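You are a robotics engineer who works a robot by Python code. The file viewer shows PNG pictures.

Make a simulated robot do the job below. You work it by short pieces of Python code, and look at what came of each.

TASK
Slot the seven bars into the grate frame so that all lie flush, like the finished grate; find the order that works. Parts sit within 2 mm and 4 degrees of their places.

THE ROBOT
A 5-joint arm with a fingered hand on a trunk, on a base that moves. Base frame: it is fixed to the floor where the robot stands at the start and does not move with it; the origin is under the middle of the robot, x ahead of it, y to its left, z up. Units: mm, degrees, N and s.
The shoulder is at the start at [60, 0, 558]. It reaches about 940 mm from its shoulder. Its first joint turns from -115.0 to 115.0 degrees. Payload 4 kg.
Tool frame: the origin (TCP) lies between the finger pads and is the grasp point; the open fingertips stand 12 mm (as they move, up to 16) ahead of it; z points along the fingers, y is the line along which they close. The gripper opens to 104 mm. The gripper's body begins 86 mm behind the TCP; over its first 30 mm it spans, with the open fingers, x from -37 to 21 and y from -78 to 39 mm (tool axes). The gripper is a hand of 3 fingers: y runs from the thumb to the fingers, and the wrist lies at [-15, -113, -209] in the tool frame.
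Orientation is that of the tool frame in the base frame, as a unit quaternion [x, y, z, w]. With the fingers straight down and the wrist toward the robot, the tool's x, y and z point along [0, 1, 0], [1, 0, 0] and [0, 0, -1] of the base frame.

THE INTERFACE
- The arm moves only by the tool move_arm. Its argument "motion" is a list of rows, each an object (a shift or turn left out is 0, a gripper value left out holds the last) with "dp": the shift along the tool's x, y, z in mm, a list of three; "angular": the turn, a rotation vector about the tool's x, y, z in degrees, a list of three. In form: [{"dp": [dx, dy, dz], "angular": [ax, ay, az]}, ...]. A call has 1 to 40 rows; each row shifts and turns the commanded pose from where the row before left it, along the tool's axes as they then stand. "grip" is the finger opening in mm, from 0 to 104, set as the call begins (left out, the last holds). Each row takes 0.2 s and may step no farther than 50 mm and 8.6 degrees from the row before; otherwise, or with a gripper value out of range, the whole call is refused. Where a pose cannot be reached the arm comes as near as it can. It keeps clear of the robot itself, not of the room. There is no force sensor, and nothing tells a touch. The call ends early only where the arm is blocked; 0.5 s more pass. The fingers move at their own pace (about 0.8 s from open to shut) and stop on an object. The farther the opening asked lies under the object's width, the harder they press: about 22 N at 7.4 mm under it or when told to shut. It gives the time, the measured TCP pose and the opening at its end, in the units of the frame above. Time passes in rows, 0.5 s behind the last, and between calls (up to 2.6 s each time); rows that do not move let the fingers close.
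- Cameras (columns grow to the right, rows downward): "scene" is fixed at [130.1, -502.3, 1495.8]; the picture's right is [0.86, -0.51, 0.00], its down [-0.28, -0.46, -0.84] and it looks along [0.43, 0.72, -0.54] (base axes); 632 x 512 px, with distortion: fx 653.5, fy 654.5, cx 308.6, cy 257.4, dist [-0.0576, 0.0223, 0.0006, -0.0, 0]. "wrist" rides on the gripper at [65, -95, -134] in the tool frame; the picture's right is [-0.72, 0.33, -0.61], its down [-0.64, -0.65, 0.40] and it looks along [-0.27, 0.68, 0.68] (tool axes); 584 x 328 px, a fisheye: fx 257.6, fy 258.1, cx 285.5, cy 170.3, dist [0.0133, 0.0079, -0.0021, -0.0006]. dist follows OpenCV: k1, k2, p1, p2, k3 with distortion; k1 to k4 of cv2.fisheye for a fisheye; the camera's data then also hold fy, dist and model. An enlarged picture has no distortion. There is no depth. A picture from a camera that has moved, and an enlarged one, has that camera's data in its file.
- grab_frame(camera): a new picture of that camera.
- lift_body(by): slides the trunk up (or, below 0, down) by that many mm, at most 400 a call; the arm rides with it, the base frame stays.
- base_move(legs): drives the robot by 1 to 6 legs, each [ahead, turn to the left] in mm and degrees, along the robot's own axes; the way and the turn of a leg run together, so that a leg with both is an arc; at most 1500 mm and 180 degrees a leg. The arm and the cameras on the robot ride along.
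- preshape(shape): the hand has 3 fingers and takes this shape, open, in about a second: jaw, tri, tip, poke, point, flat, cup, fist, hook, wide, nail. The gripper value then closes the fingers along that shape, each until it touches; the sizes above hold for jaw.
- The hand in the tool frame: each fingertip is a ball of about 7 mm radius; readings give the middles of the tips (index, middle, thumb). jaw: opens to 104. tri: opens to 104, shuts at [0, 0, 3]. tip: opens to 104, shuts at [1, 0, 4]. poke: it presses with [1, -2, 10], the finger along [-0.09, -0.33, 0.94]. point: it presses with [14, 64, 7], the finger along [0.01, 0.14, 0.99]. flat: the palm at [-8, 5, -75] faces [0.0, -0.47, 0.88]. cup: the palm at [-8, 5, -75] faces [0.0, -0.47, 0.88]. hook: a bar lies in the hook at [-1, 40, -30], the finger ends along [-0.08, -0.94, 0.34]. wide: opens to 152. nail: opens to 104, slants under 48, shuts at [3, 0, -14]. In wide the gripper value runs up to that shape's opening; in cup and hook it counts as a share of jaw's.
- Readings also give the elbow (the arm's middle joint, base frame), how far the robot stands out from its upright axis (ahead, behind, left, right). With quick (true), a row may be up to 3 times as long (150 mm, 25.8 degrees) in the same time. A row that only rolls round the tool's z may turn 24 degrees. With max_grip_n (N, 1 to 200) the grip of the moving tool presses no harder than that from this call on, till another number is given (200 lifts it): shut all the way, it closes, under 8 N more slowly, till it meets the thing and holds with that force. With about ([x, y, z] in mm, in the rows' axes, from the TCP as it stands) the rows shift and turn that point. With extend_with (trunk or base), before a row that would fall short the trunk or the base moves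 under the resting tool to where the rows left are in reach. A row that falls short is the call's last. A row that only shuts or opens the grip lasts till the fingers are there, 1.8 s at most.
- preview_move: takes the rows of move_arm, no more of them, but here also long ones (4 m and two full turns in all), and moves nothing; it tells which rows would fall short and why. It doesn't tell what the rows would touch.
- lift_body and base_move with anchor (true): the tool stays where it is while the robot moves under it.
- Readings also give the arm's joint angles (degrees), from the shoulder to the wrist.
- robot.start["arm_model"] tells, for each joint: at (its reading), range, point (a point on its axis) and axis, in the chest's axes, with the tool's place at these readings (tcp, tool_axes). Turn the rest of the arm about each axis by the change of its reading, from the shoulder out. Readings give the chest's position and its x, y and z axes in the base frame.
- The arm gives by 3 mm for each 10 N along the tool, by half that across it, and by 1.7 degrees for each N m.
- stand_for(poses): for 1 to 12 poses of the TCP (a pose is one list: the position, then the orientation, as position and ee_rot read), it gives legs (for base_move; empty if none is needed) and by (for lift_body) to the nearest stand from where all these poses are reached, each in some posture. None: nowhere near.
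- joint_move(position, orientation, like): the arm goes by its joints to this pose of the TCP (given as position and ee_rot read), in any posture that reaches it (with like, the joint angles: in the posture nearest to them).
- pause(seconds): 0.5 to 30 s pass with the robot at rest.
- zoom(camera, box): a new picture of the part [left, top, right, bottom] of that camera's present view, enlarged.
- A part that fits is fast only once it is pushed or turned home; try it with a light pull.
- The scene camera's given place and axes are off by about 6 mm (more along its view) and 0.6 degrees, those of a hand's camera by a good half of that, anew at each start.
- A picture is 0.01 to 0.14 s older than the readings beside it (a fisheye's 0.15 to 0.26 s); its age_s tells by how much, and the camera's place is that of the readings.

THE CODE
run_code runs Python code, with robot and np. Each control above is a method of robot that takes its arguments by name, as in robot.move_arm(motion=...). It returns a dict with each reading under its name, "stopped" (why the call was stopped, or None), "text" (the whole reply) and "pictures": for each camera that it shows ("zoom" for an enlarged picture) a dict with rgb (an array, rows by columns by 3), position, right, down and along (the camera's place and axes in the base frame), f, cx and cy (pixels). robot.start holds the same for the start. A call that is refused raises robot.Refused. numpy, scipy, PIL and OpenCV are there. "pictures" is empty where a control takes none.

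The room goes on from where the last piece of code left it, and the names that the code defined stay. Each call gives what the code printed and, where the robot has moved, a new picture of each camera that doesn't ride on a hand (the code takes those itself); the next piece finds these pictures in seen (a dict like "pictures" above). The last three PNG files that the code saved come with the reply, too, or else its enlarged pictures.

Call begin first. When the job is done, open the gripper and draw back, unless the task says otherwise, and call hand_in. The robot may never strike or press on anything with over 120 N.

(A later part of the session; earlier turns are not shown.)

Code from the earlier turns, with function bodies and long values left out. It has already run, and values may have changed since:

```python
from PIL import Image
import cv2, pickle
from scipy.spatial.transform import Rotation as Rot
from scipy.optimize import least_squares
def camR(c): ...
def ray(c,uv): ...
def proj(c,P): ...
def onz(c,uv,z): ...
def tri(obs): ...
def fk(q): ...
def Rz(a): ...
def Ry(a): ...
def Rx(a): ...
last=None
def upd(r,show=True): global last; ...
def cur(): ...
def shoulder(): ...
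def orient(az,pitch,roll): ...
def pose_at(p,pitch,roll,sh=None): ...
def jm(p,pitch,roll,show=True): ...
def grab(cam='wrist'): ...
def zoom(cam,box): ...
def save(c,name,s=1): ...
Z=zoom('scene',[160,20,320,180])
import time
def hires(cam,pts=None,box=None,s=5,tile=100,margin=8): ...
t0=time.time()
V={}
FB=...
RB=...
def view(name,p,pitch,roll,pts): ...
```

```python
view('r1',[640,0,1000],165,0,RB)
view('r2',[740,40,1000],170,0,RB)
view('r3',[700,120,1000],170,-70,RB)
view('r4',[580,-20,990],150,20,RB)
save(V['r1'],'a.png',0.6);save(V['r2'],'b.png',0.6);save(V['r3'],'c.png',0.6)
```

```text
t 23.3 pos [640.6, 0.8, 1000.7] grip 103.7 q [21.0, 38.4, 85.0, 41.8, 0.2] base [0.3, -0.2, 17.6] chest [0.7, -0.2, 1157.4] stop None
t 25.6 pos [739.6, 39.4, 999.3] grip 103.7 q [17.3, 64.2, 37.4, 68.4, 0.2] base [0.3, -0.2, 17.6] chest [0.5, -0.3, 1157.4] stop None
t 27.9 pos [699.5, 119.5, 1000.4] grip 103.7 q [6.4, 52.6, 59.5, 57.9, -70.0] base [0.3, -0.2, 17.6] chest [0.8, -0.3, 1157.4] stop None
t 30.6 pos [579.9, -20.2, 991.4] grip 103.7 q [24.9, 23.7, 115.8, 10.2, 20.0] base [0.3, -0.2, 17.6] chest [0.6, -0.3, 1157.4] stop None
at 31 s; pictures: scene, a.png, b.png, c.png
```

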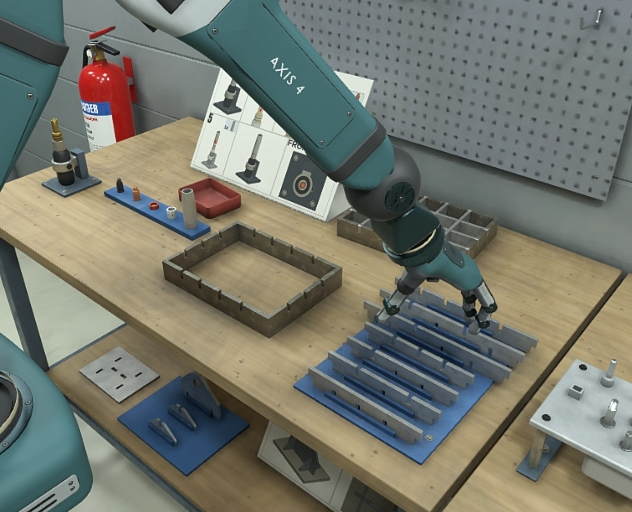

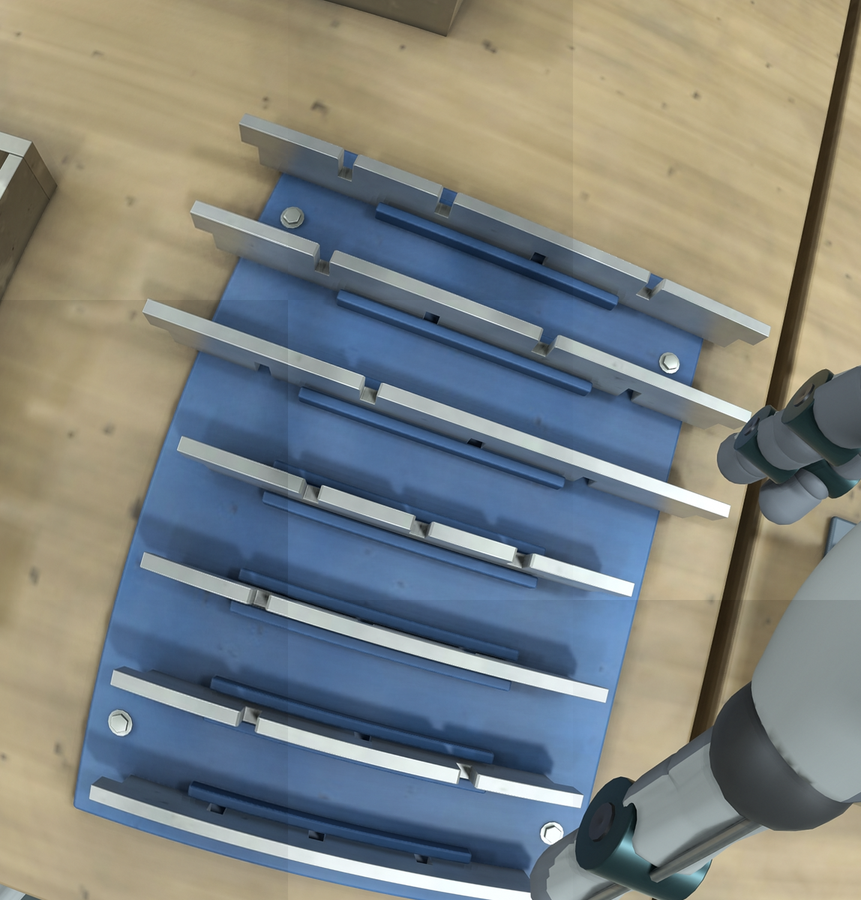

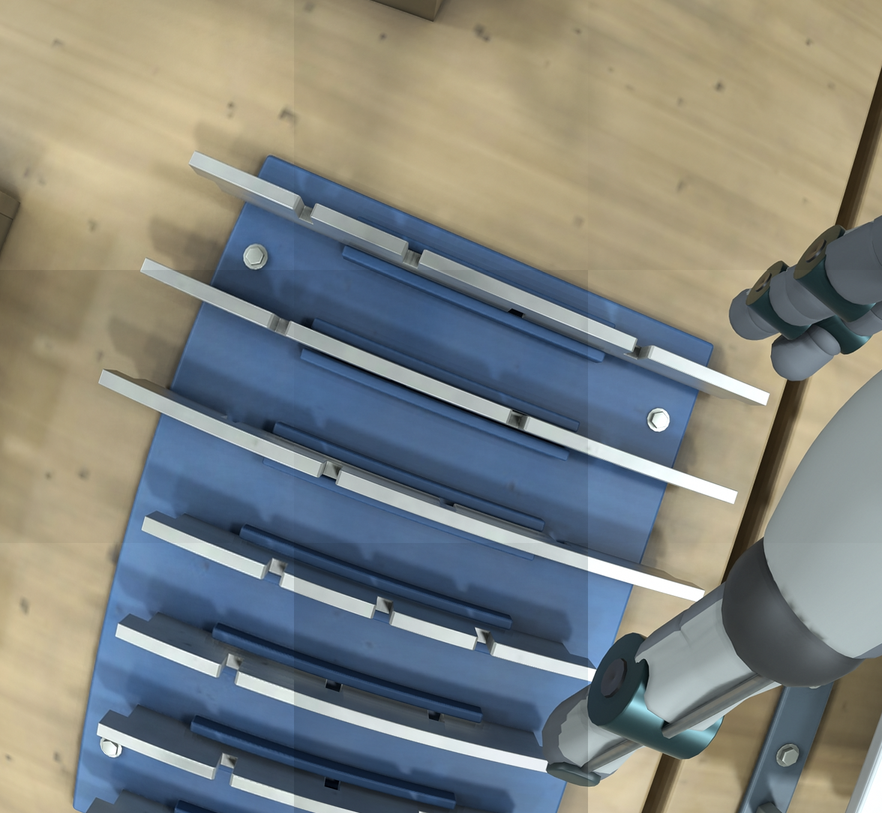

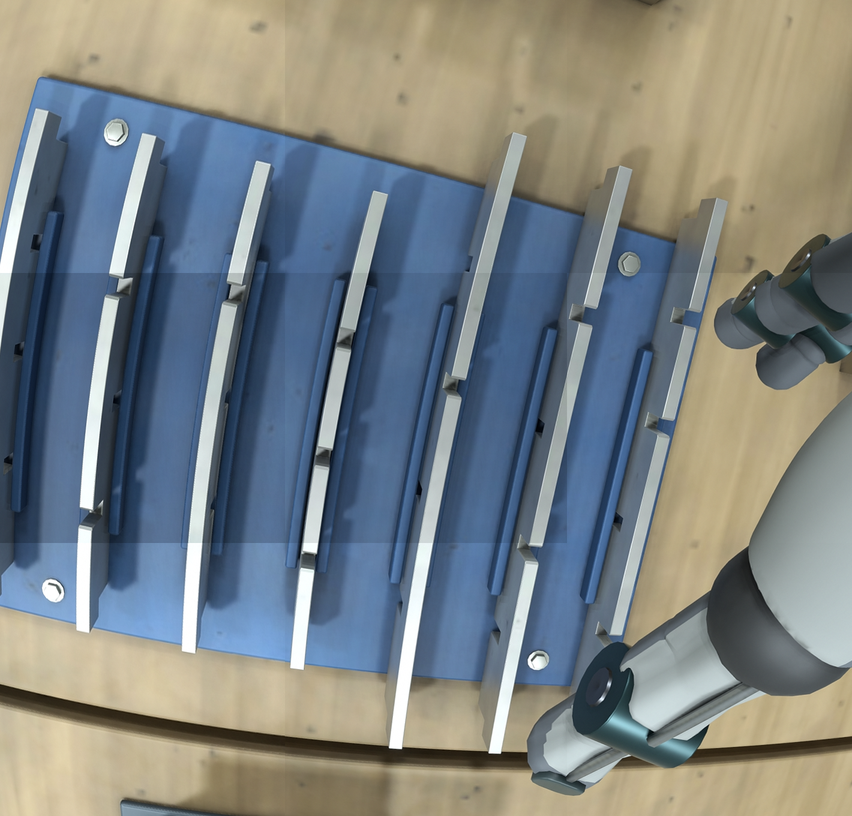

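```python
sc={'s0':0.6,'f1':1,'f2':0.5,'f3':0.5,'f4':0.5,'r1':0.6,'r2':0.6,'r3':0.6}
CL={'NL':{'s0':(45,312),'f2':(37,344),'f3':(339,56)},
'FL':{'s0':(317,166),'f2':(343,99),'f3':(599,334),'f4':(129,320),'f1':(557,253)},
'FR':{'s0':(693,335),'f2':(659,503),'f3':(277,725),'f4':(600,131),'r1':(32,141)},
'FRb':{'s0':(691,402),'r1':(57,187)},
'L3l':{'s0':(883,371),'r1':(239,124),'r2':(189,163),'r3':(701,199)},
'L3r':{'s0':(1393,597),'r1':(768,337),'r2':(766,405)},
'L2l':{'s0':(828,413),'r1':(191,212),'r2':(140,270),'r3':(619,166)},
'L2r':{'s0':(1348,651),'r2':(734,503),'r3':(489,752)},
'L1l':{'s0':(771,456),'r1':(143,311),'r2':(99,381),'r3':(513,133)},
'L1r':{'s0':(1298,709),'r1':(727,518),'r3':(389,747)},
'S4l':{'s0':(773,534),'r1':(177,449),'r2':(141,529),'r3':(373,191)},
'S4r':{'s0':(1163,730),'r1':(631,595),'r3':(290,668)},
'S3l':{'s0':(710,585),'r1':(140,566),'r2':(116,635),'r3':(256,162)},
'S3r':{'s0':(1105,793),'r1':(606,701),'r3':(182,651)},
'S2l':{'s0':(643,639),'r1':(111,683),'r2':(97,737),'r3':(142,134)},
'S2r':{'s0':(1042,859),'r1':(580,807),'r3':(76,630)},
'S1l':{'s0':(571,696),'r1':(90,798),'r3':(35,109)},
}
PT={}
for n,o in CL.items():
    P,e=tri([(V[k],(np.array(uv)+.5)/sc[k]-.5) for k,uv in o.items()]); PT[n]=P; print(n,P,np.array(e))
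for k in V:
    if k!='s0':
        p,R=V[k]['tool']; print(k,R.T@(V[k]['position']-p),Rot.from_matrix(R.T@camR(V[k])).as_rotvec(degrees=True))
```

```text
NL [396.84 472.19 865.74] [8.35 5.32 3.93]
FL [573.97 540.13 858.9 ] [10.99  3.06  5.02  2.95  3.8 ]
FR [661.25 292.33 861.53] [8.19 2.65 4.1  1.53 5.26]
FRb [662.82 288.99 826.48] [5.91 5.91]
L3l [725.25 225.02 859.57] [8.96 3.64 5.39 6.32]
L3r [813.88 -21.04 852.87] [5.94 1.78 4.35]
L2l [684.2  212.34 858.98] [8.85 2.52 4.96 2.52]
L2r [769.26 -37.28 855.23] [6.11 5.41 1.93]
L1l [641.58 197.55 860.07] [8.92 2.72 4.61 2.84]
L1r [726.55 -52.15 855.39] [5.68 4.29 3.04]
S4l [609.66 150.08 860.1 ] [8.84 2.77 4.66 2.93]
S4r [671.81 -32.83 856.26] [5.88 4.39 3.55]
S3l [567.12 135.42 860.52] [8.99 2.99 4.39 3.14]
S3r [628.49 -47.31 856.98] [6.18 4.19 3.8 ]
S2l [524.45 120.65 861.6 ] [9.29 2.99 4.39 3.13]
S2r [584.95 -61.34 858.19] [6.58 4.36 3.88]
S1l [482.33 105.02 861.13] [7.8  4.26 4.27]
f1 [  65.27  -96.22 -134.64] [-38.94  48.02 134.18]
f2 [  64.52  -97.03 -133.74] [-38.71  48.2  134.38]
f3 [  65.54  -93.76 -132.97] [-38.78  47.89 134.35]
f4 [  65.44  -94.9  -135.7 ] [-38.87  48.03 134.48]
r1 [  64.14  -93.64 -134.88] [-38.95  47.94 134.26]
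r2 [  65.76  -94.97 -134.06] [-38.87  47.91 134.27]
r3 [  63.41  -95.93 -134.53] [-38.94  48.   134.38]
r4 [  64.08  -94.1  -131.77] [-38.83  48.08 134.4 ]
at 31 s; pictures: none, as the robot has not moved
```

```python
wk=[k for k in V if V[k]['cam']=='wrist']
CT_p=np.array([65.,-95.,-134.])
CT_R=Rot.from_matrix([V[k]['tool'][1].T@camR(V[k]) for k in wk]).mean().as_matrix()
def orthn(M):
    u,_,vt=np.linalg.svd(M); return u@vt
def nomcam(c):
    if c['cam']=='scene': return np.array(c['position']),orthn(camR(c))
    p,R=c['tool']
    return 0.5*(c['position']+p+R@CT_p), orthn(camR(c)+R@CT_R)
def rv(v): return Rot.from_rotvec(np.radians(v)).as_matrix()
def withpose(c,p,R):
    d=dict(c); d['position']=p; d['right'],d['down'],d['along']=R.T; return d
def corr(c,*ds):
    p,R=c['nom'] if 'nom' in c else nomcam(c)
    for d in ds:
        p=p+R@d[:3]; R=R@rv(d[3:])
    return withpose(c,p,R)
for k in V: V[k]['nom']=nomcam(V[k])
names=list(CL); 
def unpack(x):
    he,scn=x[:6],x[6:12]; nv=x[12:12+6*len(wk)].reshape(-1,6); P=x[12+6*len(wk):].reshape(-1,3)
    C={k:corr(V[k],he,nv[i]) for i,k in enumerate(wk)}; C['s0']=corr(V['s0'],scn)
    return he,scn,nv,P,C
def res(x):
    he,scn,nv,P,C=unpack(x); r=[]
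    for i,n in enumerate(names):
        for k,uv in CL[n].items(): r+=list((proj(C[k],P[i])[0]-((np.array(uv)+.5)/sc[k]-.5))/2)
    r+=list(he/[3,3,3,.4,.4,.4])+list(scn/[6,6,10,.6,.6,.6])+list((nv/[.7,.7,.7,.1,.1,.1]).ravel())
    zs=P[[i for i,n in enumerate(names) if n[0] in 'LS'],2]; r+=list((zs-zs.mean())/0.3)
    zs=P[:3,2]; r+=list((zs-zs.mean())/0.3)
    return np.array(r)
x0=np.r_[np.zeros(12+6*len(wk)),np.array([PT[n] for n in names]).ravel()]
sol=least_squares(res,x0,loss='soft_l1')
he,scn,nv,P,C=unpack(sol.x); print(sol.cost,he,scn); print(nv)
PT=dict(zip(names,P))
for n in names: print(n,PT[n])
for a,b in [('NL','FL'),('FR','FL')]+[(n+'r',n+'l') for n in ['L3','L2','L1','S4','S3','S2']]:
    d=PT[b]-PT[a]; print(a,b,np.linalg.norm(d).round(1),np.degrees(np.arctan2(d[1],d[0])).round(2))
```

```text
22.101020016738886 [-1.17  1.94  1.86  0.24  0.46 -0.32] [-2.77 -0.65  0.71  0.03 -0.4  -0.09]
[[ 0.2  -0.08  0.04  0.01  0.03  0.01]
 [-0.62  0.13  0.12 -0.01 -0.05 -0.03]
 [ 0.21  0.34 -0.38 -0.05  0.01  0.08]
 [-0.13 -0.15 -0.17  0.02 -0.02 -0.01]
 [ 0.39  0.01 -0.14  0.03  0.   -0.06]
 [-0.04  0.21  0.22 -0.01  0.02 -0.03]
 [-0.17 -0.38  0.4   0.03  0.03  0.05]
 [-0.   -0.    0.    0.    0.    0.  ]]
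NL [394.07 473.78 862.61]
FL [571.29 537.64 862.65]
FR [659.17 293.66 862.63]
FRb [658.49 292.59 823.58]
L3l [724.   226.57 858.38]
L3r [808.74 -18.64 858.44]
L2l [681.87 212.45 858.32]
L2r [766.74 -33.22 858.41]
L1l [639.62 197.81 858.32]
L1r [723.9 -48.  858.4]
S4l [608.1  150.15 858.39]
S4r [669.98 -29.44 858.41]
S3l [565.67 135.28 858.35]
S3r [627.47 -44.15 858.39]
S2l [523.02 120.44 858.43]
S2r [584.6  -58.52 858.5 ]
S1l [480.43 105.82 858.38]
NL FL 188.4 19.82
FR FL 259.3 109.81
L3r L3l 259.4 109.06
L2r L2l 259.9 109.06
L1r L1l 259.9 108.92
S4r S4l 190.0 109.01
S3r S3l 189.8 109.0
S2r S2l 189.3 108.99
at 31 s; pictures: none, as the robot has not moved
```

```python
from PIL import ImageDraw
def ortho(c,o,ex,ey,xr,yr,k=5):
    xs=np.arange(xr[0],xr[1],1/k); ys=np.arange(yr[1],yr[0],-1/k)
    X,Y=np.meshgrid(xs,ys); P=np.array(o)+X[...,None]*np.array(ex)+Y[...,None]*np.array(ey)
    m=proj(c,P.reshape(-1,3)).reshape(X.shape+(2,)).astype(np.float32)
    return cv2.remap(c['rgb'],m[...,0],m[...,1],cv2.INTER_LINEAR)
def ticks(img,xr,yr,k,step=10,lab=''):
    im=Image.fromarray(img); d=ImageDraw.Draw(im)
    for x in np.arange(np.ceil(xr[0]/step)*step,xr[1],step):
        u=(x-xr[0])*k; d.line([u,0,u,6],fill=(255,0,0)); d.text((u+2,2),'%g'%x,fill=(255,0,0))
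    for y in np.arange(np.ceil(yr[0]/step)*step,yr[1],step):
        v=(yr[1]-y)*k; d.line([0,v,6,v],fill=(255,0,0)); d.text((8,v-5),'%g'%y,fill=(255,0,0))
    d.text((40,im.height-14),lab,fill=(255,255,0))
    return np.array(im)
def unit(v): v=np.array(v,float); return v/np.linalg.norm(v)
UP=np.array([0,0,1.])
eR=unit(PT['L2r']-PT['L2l']); eR[2]=0
rows=[]
for n in ['L3','L2','L1','S4','S3','S2','S1']:
    o=PT[n+'l']+eR*(130 if n[0]=='L' else 95)
    rows.append(ticks(ortho(C['s0'],o,eR,UP,(-140,140),(-36,6),5),(-140,140),(-36,6),5,lab=n))
save(np.vstack(rows),'a.png')
eF=unit(PT['FR']-PT['FL']); eF[2]=0; nF=np.cross(UP,eF)
FC=(PT['NL']+PT['FR'])/2; print(FC)
rows=[ticks(ortho(C['s0'],FC-nF*95,eF,UP,(-140,140),(-46,6),5),(-140,140),(-46,6),5,lab='near'),
      ticks(ortho(C['s0'],FC+eF*130,nF,UP,(-140,140),(-46,6),5),(-140,140),(-46,6),5,lab='right'),
      ticks(ortho(C['f2'],FC,eF,nF,(-140,140),(-105,105),5),(-140,140),(-105,105),5,lab='top')]
save(np.vstack(rows),'b.png')
```

```text
[526.62 383.72 862.62]
at 31 s; pictures: a.png, b.png
```

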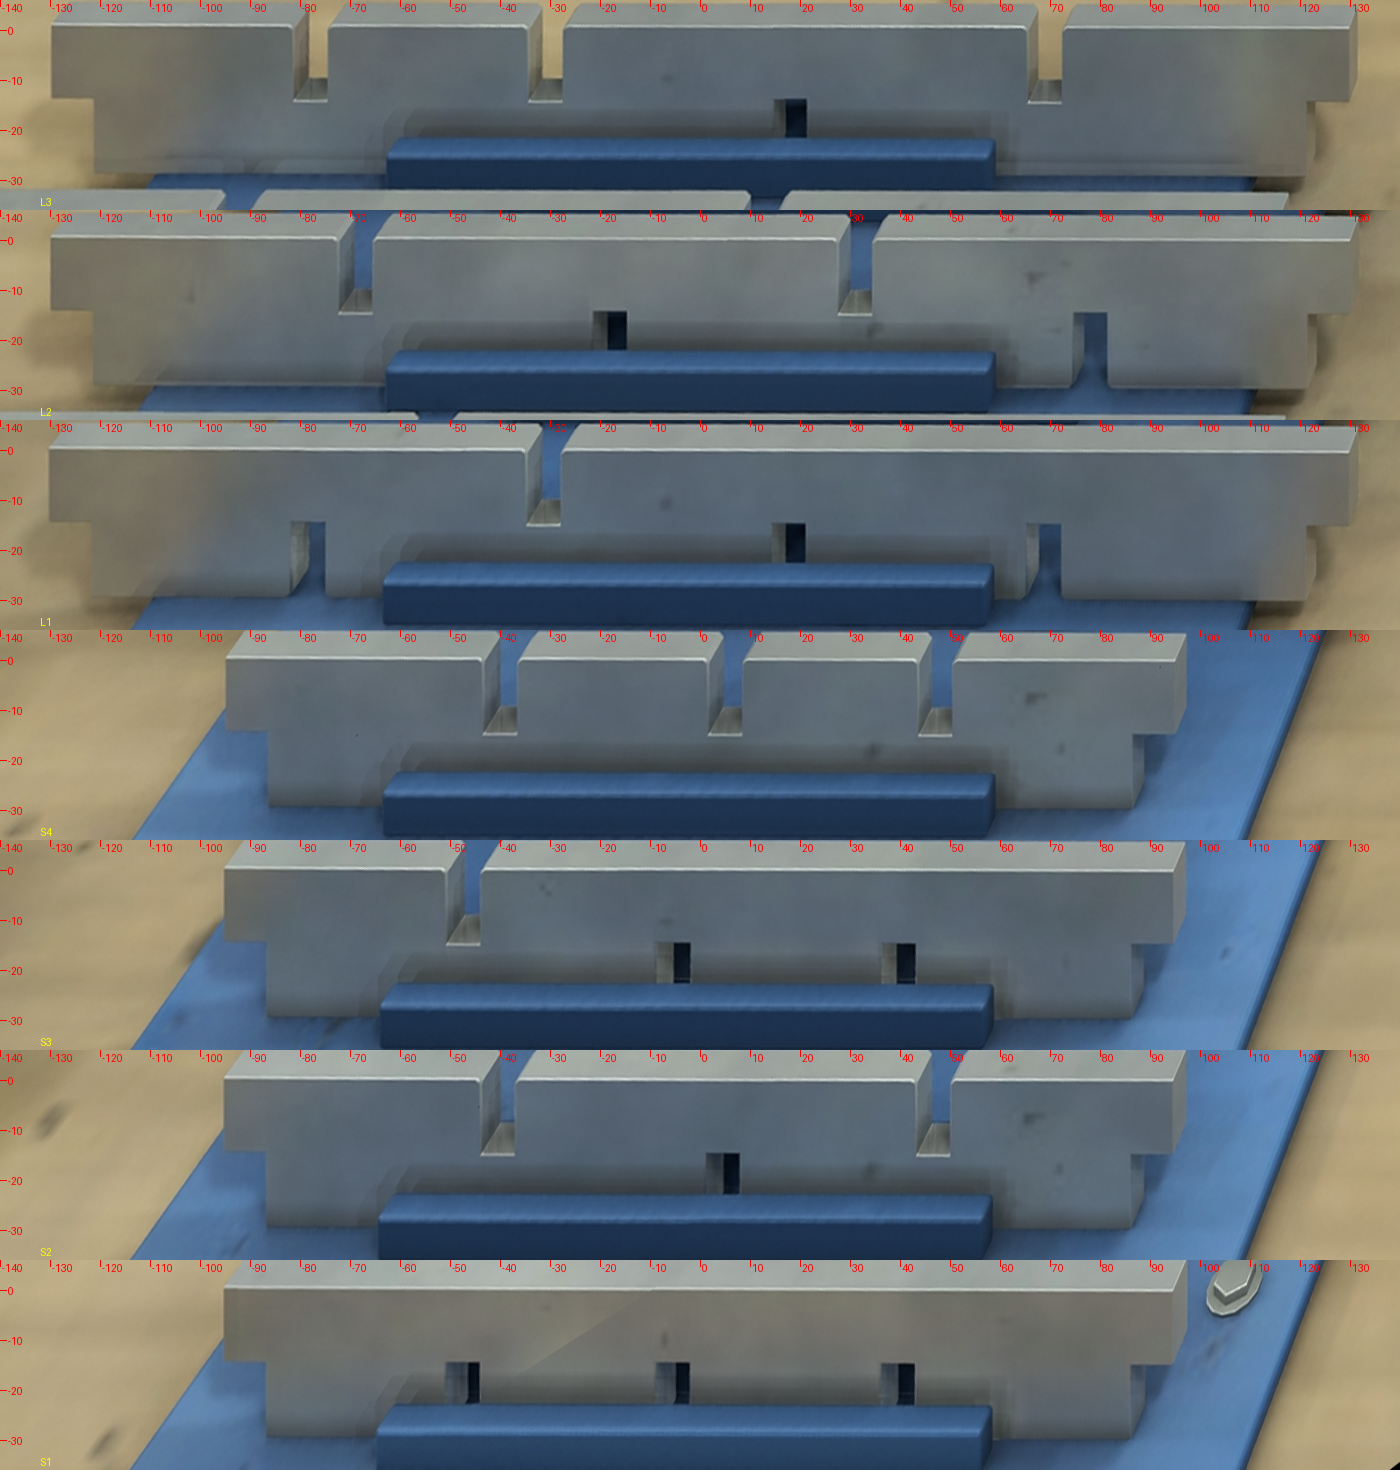

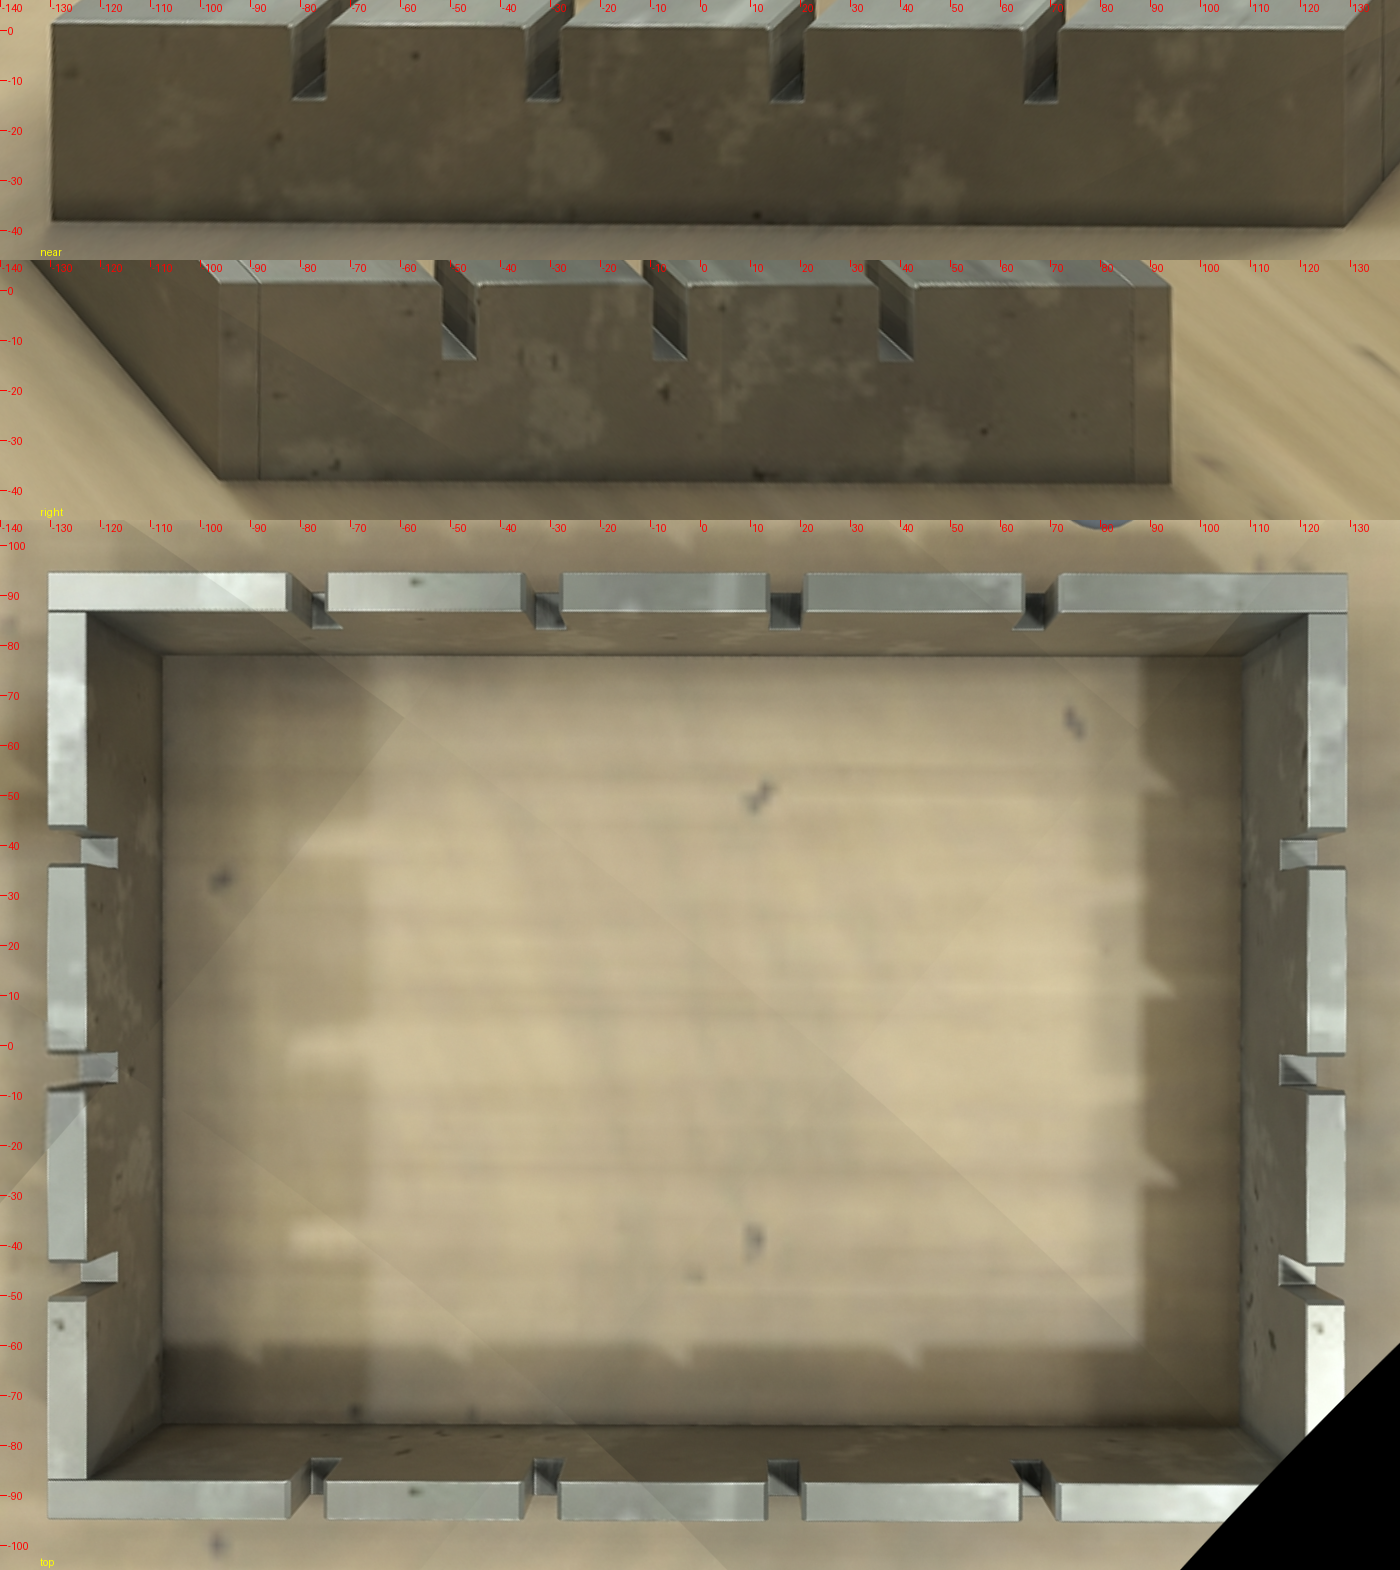

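```python
from scipy.ndimage import map_coordinates, gaussian_filter1d
ES=[-78.0,-31.0,17.9,68.9]; NS=[-47.0,-5.1,39.9]
NW=3.4; CH=0.8
def profile(half,low,H,notches,tab=True):
    # counter-clockwise polygon in (s,z); notches: list of (s,'T'/'B')
    pts=[]
    if tab: pts+=[(-half,0),(-half,-15),(-low,-15),(-low,-H+CH),(-low+CH,-H)]
    else: pts+=[(-half,0),(-half,-H)]
    for s,k in sorted(notches):
        if k=='B': pts+=[(s-NW-CH,-H),(s-NW,-H+CH),(s-NW,-15),(s+NW,-15),(s+NW,-H+CH),(s+NW+CH,-H)]
    if tab: pts+=[(low-CH,-H),(low,-H+CH),(low,-15),(half,-15),(half,0)]
    else: pts+=[(half,-H),(half,0)]
    for s,k in sorted(notches,reverse=True):
        if k=='T': pts+=[(s+NW+CH,0),(s+NW,-CH),(s+NW,-15),(s-NW,-15),(s-NW,-CH),(s-NW-CH,0)]
    return np.array(pts,float)
def plate(half,low,H,t,notches,tab=True,R=np.eye(3),o=np.zeros(3),skipbottom=False):
    pr=profile(half,low,H,notches,tab); E=[]; n=len(pr)
    for i in range(n):
        a,b=pr[i],pr[(i+1)%n]
        if np.linalg.norm(a-b)>2:
            for y in(-t/2,t/2): E.append(([a[0],y,a[1]],[b[0],y,b[1]]))
        # cross edges (skip the inner one of a chamfer)
        if abs(a[1]+CH)>1e-6 and abs(a[1]+H-CH)>1e-6: E.append(([a[0],-t/2,a[1]],[a[0],t/2,a[1]]))
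    B=[]
    for kind,z0,z1,hl in(('T',-15,0,half),('B',-H,-15,low if tab else half)):
        cuts=[-hl]+[x for s,k in sorted(notches) if k==kind for x in(s-NW,s+NW)]+[hl]
        for i in range(0,len(cuts),2): B.append(([cuts[i],-t/2,z0],[cuts[i+1],t/2,z1]))
    E=np.array(E,float)@R.T+o; B=np.array(B,float)@R.T+o
    return E,np.stack([B.min(1),B.max(1)],1)
BARS={'L3':list(zip(ES,'TTBT')),'L2':list(zip([-e for e in ES],'BTBT')),'L1':list(zip(ES,'BTBB')),
 'S4':list(zip([-n for n in NS],'TTT')),'S3':list(zip(NS,'TBB')),'S2':list(zip([-n for n in NS],'TBT')),'S1':list(zip(NS,'BBB'))}
def samples(E,step=4.0):
    P=[];D=[];Ln=[]
    for a,b in E:
        L=np.linalg.norm(b-a); d=(b-a)/L; m=max(1,int(round((L-2)/step)))
        for i in range(m): P.append(a+d*(1+(L-2)*(i+.5)/m)); D.append(d); Ln.append((L-2)/m)
    return np.array(P),np.array(D),np.array(Ln)
M={}
def build():
    for n,nt in BARS.items():
        h=130 if n[0]=='L' else 95
        E,B=plate(h,h-8.5,30,6,nt); M[n]=dict(E=E,B=B,S=samples(E))
    parts=[plate(130,130,40,8,[(e,'T') for e in ES],False,o=np.array([0,y,0.])) for y in(-91,91)]+[plate(87,87,40,8,[(e,'T') for e in NS],False,R=Rz(90),o=np.array([x,0,0.])) for x in(-126,126)]
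    E=np.vstack([p[0] for p in parts]); B=np.vstack([p[1] for p in parts]); M['F']=dict(E=E,B=B,S=samples(E))
build()
def hidden(cpos,P,scene,eps=0.12):
    h=np.zeros(len(P),bool)
    for n,(o,R) in scene.items():
        B=M[n]['B']; a=(P-o)@R; b=(cpos-o)@R; d=b-a; d[np.abs(d)<1e-9]=1e-9
        t0=(B[None,:,0]+eps-a[:,None])/d[:,None]; t1=(B[None,:,1]-eps-a[:,None])/d[:,None]
        tn=np.minimum(t0,t1).max(2); tf=np.maximum(t0,t1).min(2)
        h|=((tn<tf)&(tf>0)&(tn<1)).any(1)
    return h
def visible(c,n,scene):
    o,R=scene[n]; P,D,Ln=M[n]['S']; Pw=P@R.T+o
    ok=((Pw-c['position'])@c['along'])>10
    uv=proj(c,Pw); H,Wd=c['rgb'].shape[:2]
    ok&=(uv[:,0]>15)&(uv[:,0]<Wd-15)&(uv[:,1]>15)&(uv[:,1]<H-15)
    ok&=~hidden(c['position'],Pw,scene)
    if c.get('mask') is not None:
        ui=np.clip(uv.round().astype(int),0,[Wd-1,H-1]); ok&=~c['mask'][ui[:,1],ui[:,0]]
    return np.where(ok)[0]
def measure(c,n,scene,sig,minstr=2.0):
    o,R=scene[n]; P,D,Ln=M[n]['S']; idx=visible(c,n,scene)
    if len(idx)==0: return None
    Pw=P[idx]@R.T+o; Dw=D[idx]@R.T
    uv=proj(c,Pw); tg=proj(c,Pw+Dw*Ln[idx,None]/2)-uv; tl=np.linalg.norm(tg,axis=1); nn=np.c_[-tg[:,1],tg[:,0]]/np.maximum(tl,1e-6)[:,None]
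    rad=int(3*sig+4); ds=np.arange(-rad,rad+.01,0.5); ts=np.linspace(-.9,.9,7)
    G=uv[:,None,None]+ds[None,:,None,None]*nn[:,None,None]+ts[None,None,:,None]*tg[:,None,None]
    G=G.reshape(len(idx),-1,2).astype(np.float32)
    if 'fl' not in c: c['fl']=c['rgb'].astype(np.float32)
    I=cv2.remap(c['fl'],G[...,0],G[...,1],cv2.INTER_LINEAR,borderMode=cv2.BORDER_REPLICATE).reshape(len(idx),len(ds),7,3).mean(2)
    g=np.linalg.norm(gaussian_filter1d(I,2.6,axis=1,order=1),axis=2)*2/np.sqrt(3)
    pk=np.zeros_like(g,bool); pk[:,1:-1]=(g[:,1:-1]>=g[:,:-2])&(g[:,1:-1]>g[:,2:])
    score=np.where(pk&(g>minstr),np.minimum(g,15)**0.7*np.exp(-ds**2/(2*sig**2)),0)
    j=score.argmax(1); ar=np.arange(len(idx)); ok=(score[ar,j]>0.05)&(tl>2.5); j=np.clip(j,1,len(ds)-2)
    a,b,cc=g[ar,j-1],g[ar,j],g[ar,j+1]; sub=np.clip(0.5*(a-cc)/np.minimum(a-2*b+cc,-1e-6),-1,1)
    d=ds[j]+sub*0.5; wgt=np.sqrt(np.minimum(b,10)/10)
    return dict(P=P[idx][ok],uv=(uv+nn*d[:,None])[ok],n=nn[ok],w=wgt[ok],d=d[ok],nvis=len(idx),D=D[idx][ok])
def eres(c,pose,m):
    return ((proj(c,m['P']@pose[1].T+pose[0])-m['uv'])*m['n']).sum(1)
def overlay(c,scene,names=None,col=(255,0,0)):
    img=c['rgb'].copy()
    for n in names or scene:
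        o,R=scene[n]; P,D,Ln=M[n]['S']; idx=visible(c,n,scene); Pw=P[idx]@R.T+o; Dw=D[idx]@R.T*Ln[idx,None]*0.25
        if len(idx)==0: continue
        for a,b in zip(proj(c,Pw-Dw),proj(c,Pw+Dw)):
            cv2.line(img,tuple((a*16).round().astype(int).tolist()),tuple((b*16).round().astype(int).tolist()),(0,255,0) if n=='F' else col,1,cv2.LINE_AA,4)
    return img
SC={'F':(FC.copy(),Rz(19.81-90))}
nR=np.cross(UP,eR)
for n in BARS: SC[n]=(PT[n+'l']+eR*(130 if n[0]=='L' else 95)+nR*3,Rz(19.0-90))
save(overlay(C['f2'],SC),'a.png'); save(overlay(C['r1'],SC),'b.png')
```

```text
at 31 s; pictures: a.png, b.png
```

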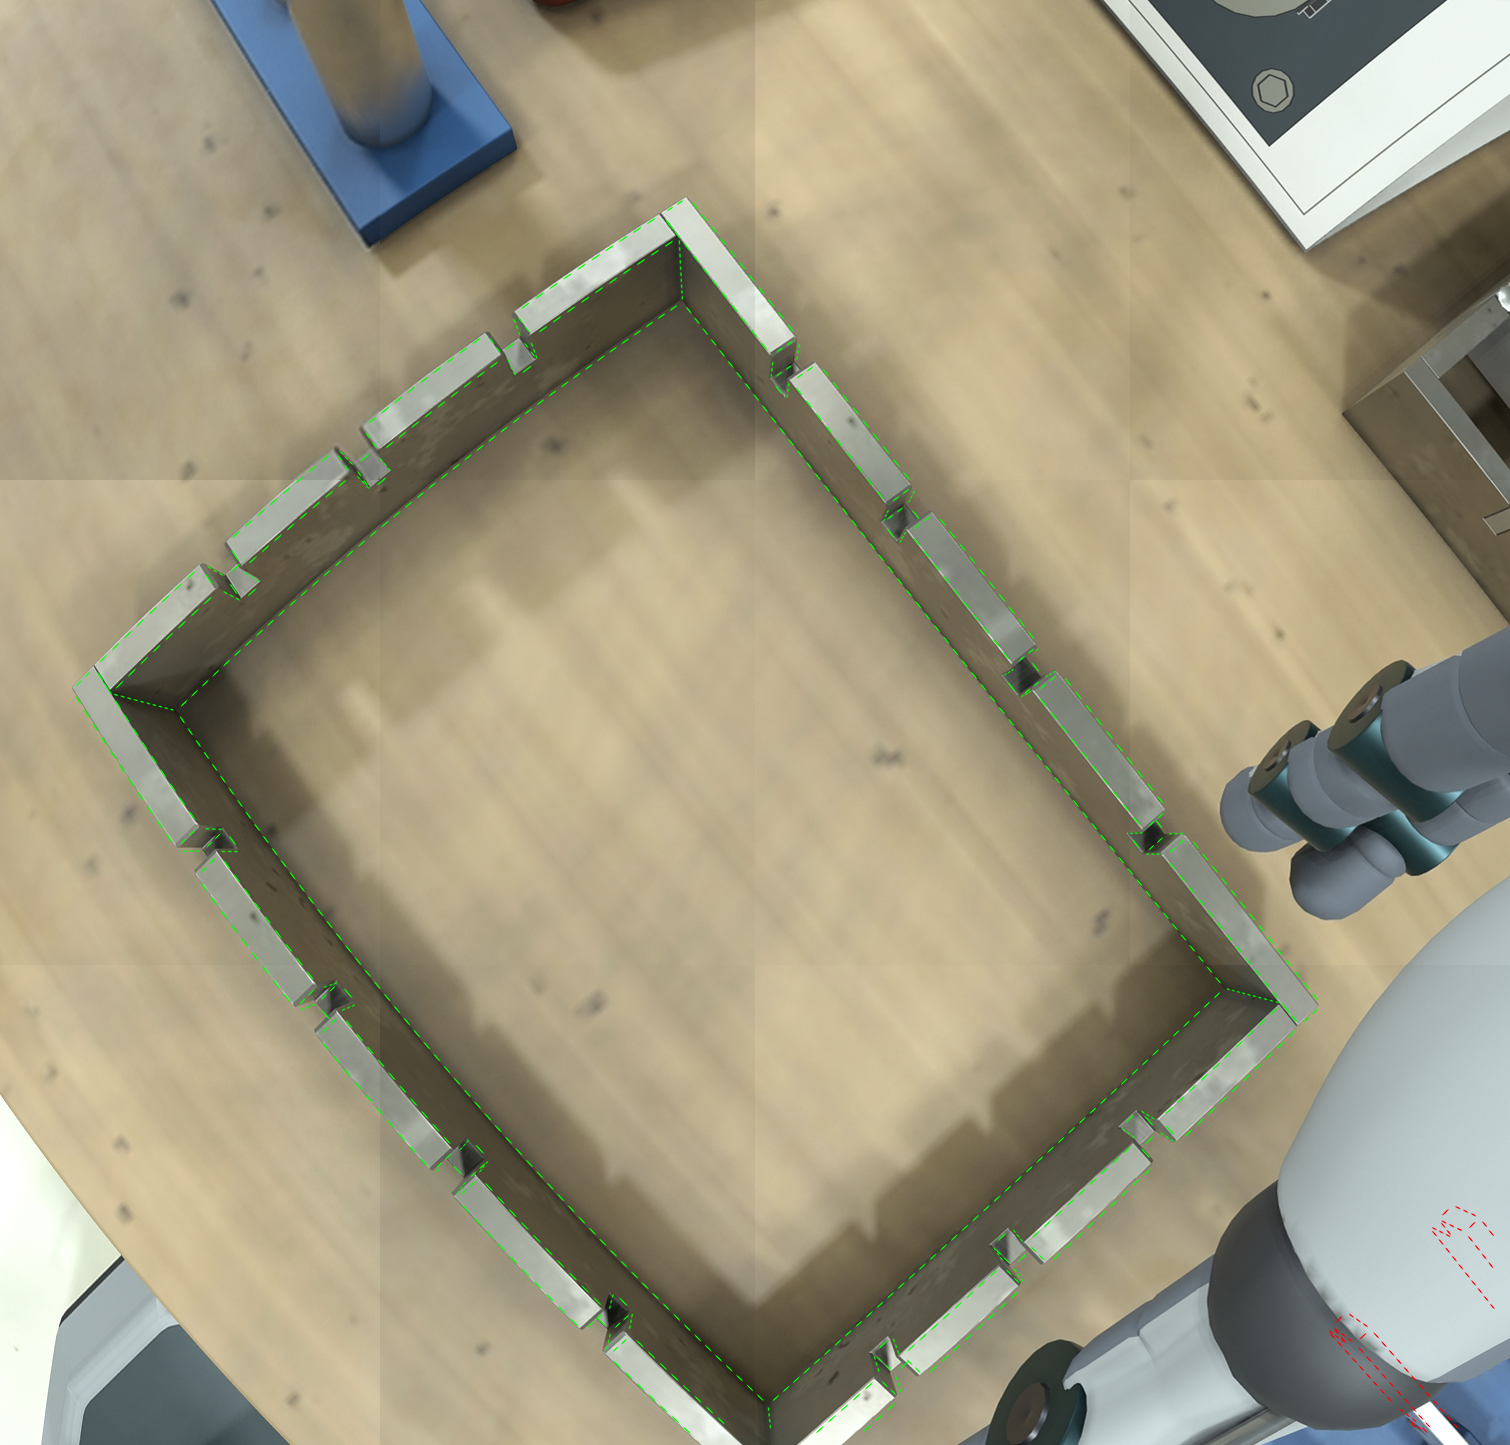

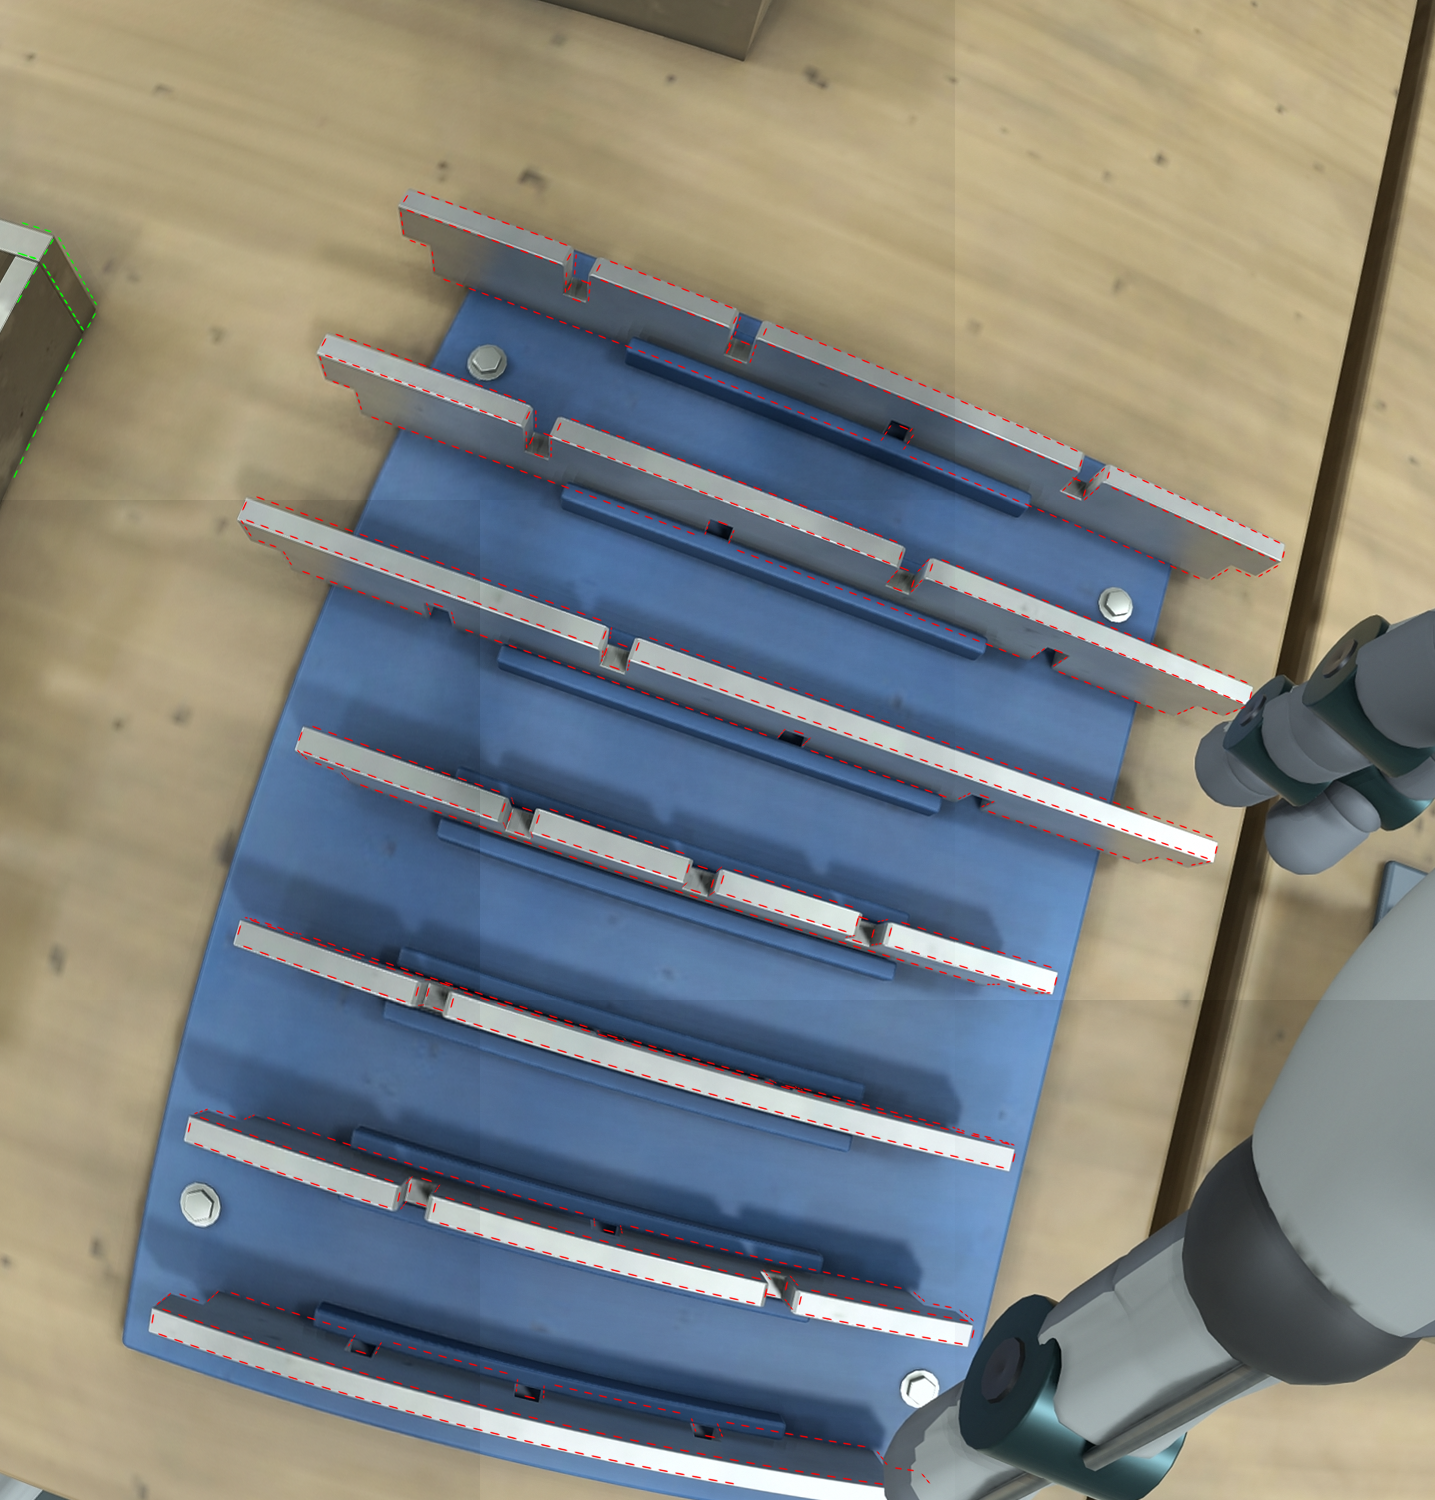

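```python
M['rail']=dict(B=np.array([[[-60.5,-9,-30],[60.5,-3.3,-19.5]],[[-60.5,3.3,-30],[60.5,9,-19.5]]]),S=(np.zeros((0,3)),np.zeros((0,3)),np.zeros(0)))
for n in BARS: M['rail'+n]=M['rail']; SC['rail'+n]=SC[n]
OPENPOLY=np.array([[572,320],[600,285],[640,260],[700,240],[735,210],[800,215],[1040,310],[1168,270],[1168,656],[920,656],[850,595],[805,485],[670,560],[605,580],[560,625],[480,645],[445,625],[450,585],[500,530],[565,500],[595,460],[640,390],[660,360],[615,372],[595,345]])/2.
def setmask(c,poly):
    s=c['f']/257.6; p=(np.array(poly)-[285.5,170.3])*s+[c['cx'],c['cy']]
    m=np.zeros(c['rgb'].shape[:2],np.uint8); cv2.fillPoly(m,[p.round().astype(np.int32)],1); c['mask']=m>0
for k in wk: setmask(V[k],OPENPOLY)
for k in V: V[k]['fl']=V[k]['rgb'].astype(np.float32)
objs=['F']+list(BARS)
def un2(x):
    he,scn=x[:6],x[6:12]; nv=x[12:12+6*len(wk)].reshape(-1,6); y=x[12+6*len(wk):]
    C={k:corr(V[k],he,nv[i]) for i,k in enumerate(wk)}; C['s0']=corr(V['s0'],scn)
    S={}
    for i,n in enumerate(objs):
        S[n]=(np.array([y[2+3*i],y[3+3*i],y[0] if n=='F' else y[1]]),Rz(y[4+3*i]))
        if n!='F': S['rail'+n]=S[n]
    return he,scn,nv,S,C
def yaw(R): return np.degrees(np.arctan2(R[1,0],R[0,0]))
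x=np.r_[he,scn,nv.ravel(),862.6,858.4,np.array([[SC[n][0][0],SC[n][0][1],yaw(SC[n][1])] for n in objs]).ravel()]
t0=time.time()
for sig in (5,3,2):
    he,scn,nv,S,C=un2(x)
    ms={(k,n):measure(C[k],n,S,sig) for k in C for n in objs}; ms={k:m for k,m in ms.items() if m is not None and len(m['P'])>5}
    def res2(x):
        he,scn,nv,S,C=un2(x)
        r=[eres(C[k],S[n],m)*m['w'] for (k,n),m in ms.items()]
        r=np.concatenate(r); r=np.sign(r)*np.sqrt(np.log1p((r/1.2)**2))*0.4
        return np.r_[r,he/[3,3,3,.4,.4,.4],scn/[6,6,10,.6,.6,.6],(nv/[.7,.7,.7,.1,.1,.1]).ravel()]
    sol=least_squares(res2,x,max_nfev=12,x_scale='jac'); x=sol.x
    he,scn,nv,S,C=un2(x); r=np.concatenate([eres(C[k],S[n],m) for (k,n),m in ms.items()])
    print(sig,len(r),np.median(abs(r)),time.time()-t0)
print(he,scn); print(nv)
for n in objs: print(n,S[n][0],round(yaw(S[n][1])+90,2))
SC=S; HE=he.copy(); SCN=scn.copy()
save(overlay(C['s0'],SC)[250:1700,50:2400],'a.png',0.8)
```

```text
5 8723 0.46557876843444385 7.2945475578308105
3 8676 0.4288156101575193 13.624457359313965
2 8625 0.4236508370341676 19.565171003341675
[-0.19  1.31  4.42  0.21  0.18 -0.37] [-2.78 -0.05  1.66 -0.04 -0.4  -0.16]
[[ 0.28 -0.04  0.56  0.03  0.05  0.01]
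 [-0.52  0.41 -0.23 -0.04 -0.03 -0.01]
 [ 0.25 -0.06 -0.12  0.01 -0.   -0.01]
 [-0.52  0.14  0.33  0.02 -0.02  0.07]
 [ 0.36  0.12 -0.33  0.    0.01 -0.07]
 [ 0.49 -0.18 -0.21 -0.09 -0.01 -0.03]
 [-0.55 -0.02  0.83  0.04 -0.02  0.01]
 [ 0.2  -0.29 -0.6   0.03  0.03  0.02]]
F [526.33 384.26 860.91] 19.68
L3 [769.64 105.27 856.66] 19.02
L2 [727.06  90.65 856.66] 19.02
L1 [684.49  75.9  856.66] 19.03
S4 [641.87  61.23 856.66] 19.02
S3 [599.23  46.55 856.66] 19.02
S2 [556.62  31.85 856.66] 19.02
S1 [513.97  17.11 856.66] 19.04
at 31 s; pictures: a.png
```

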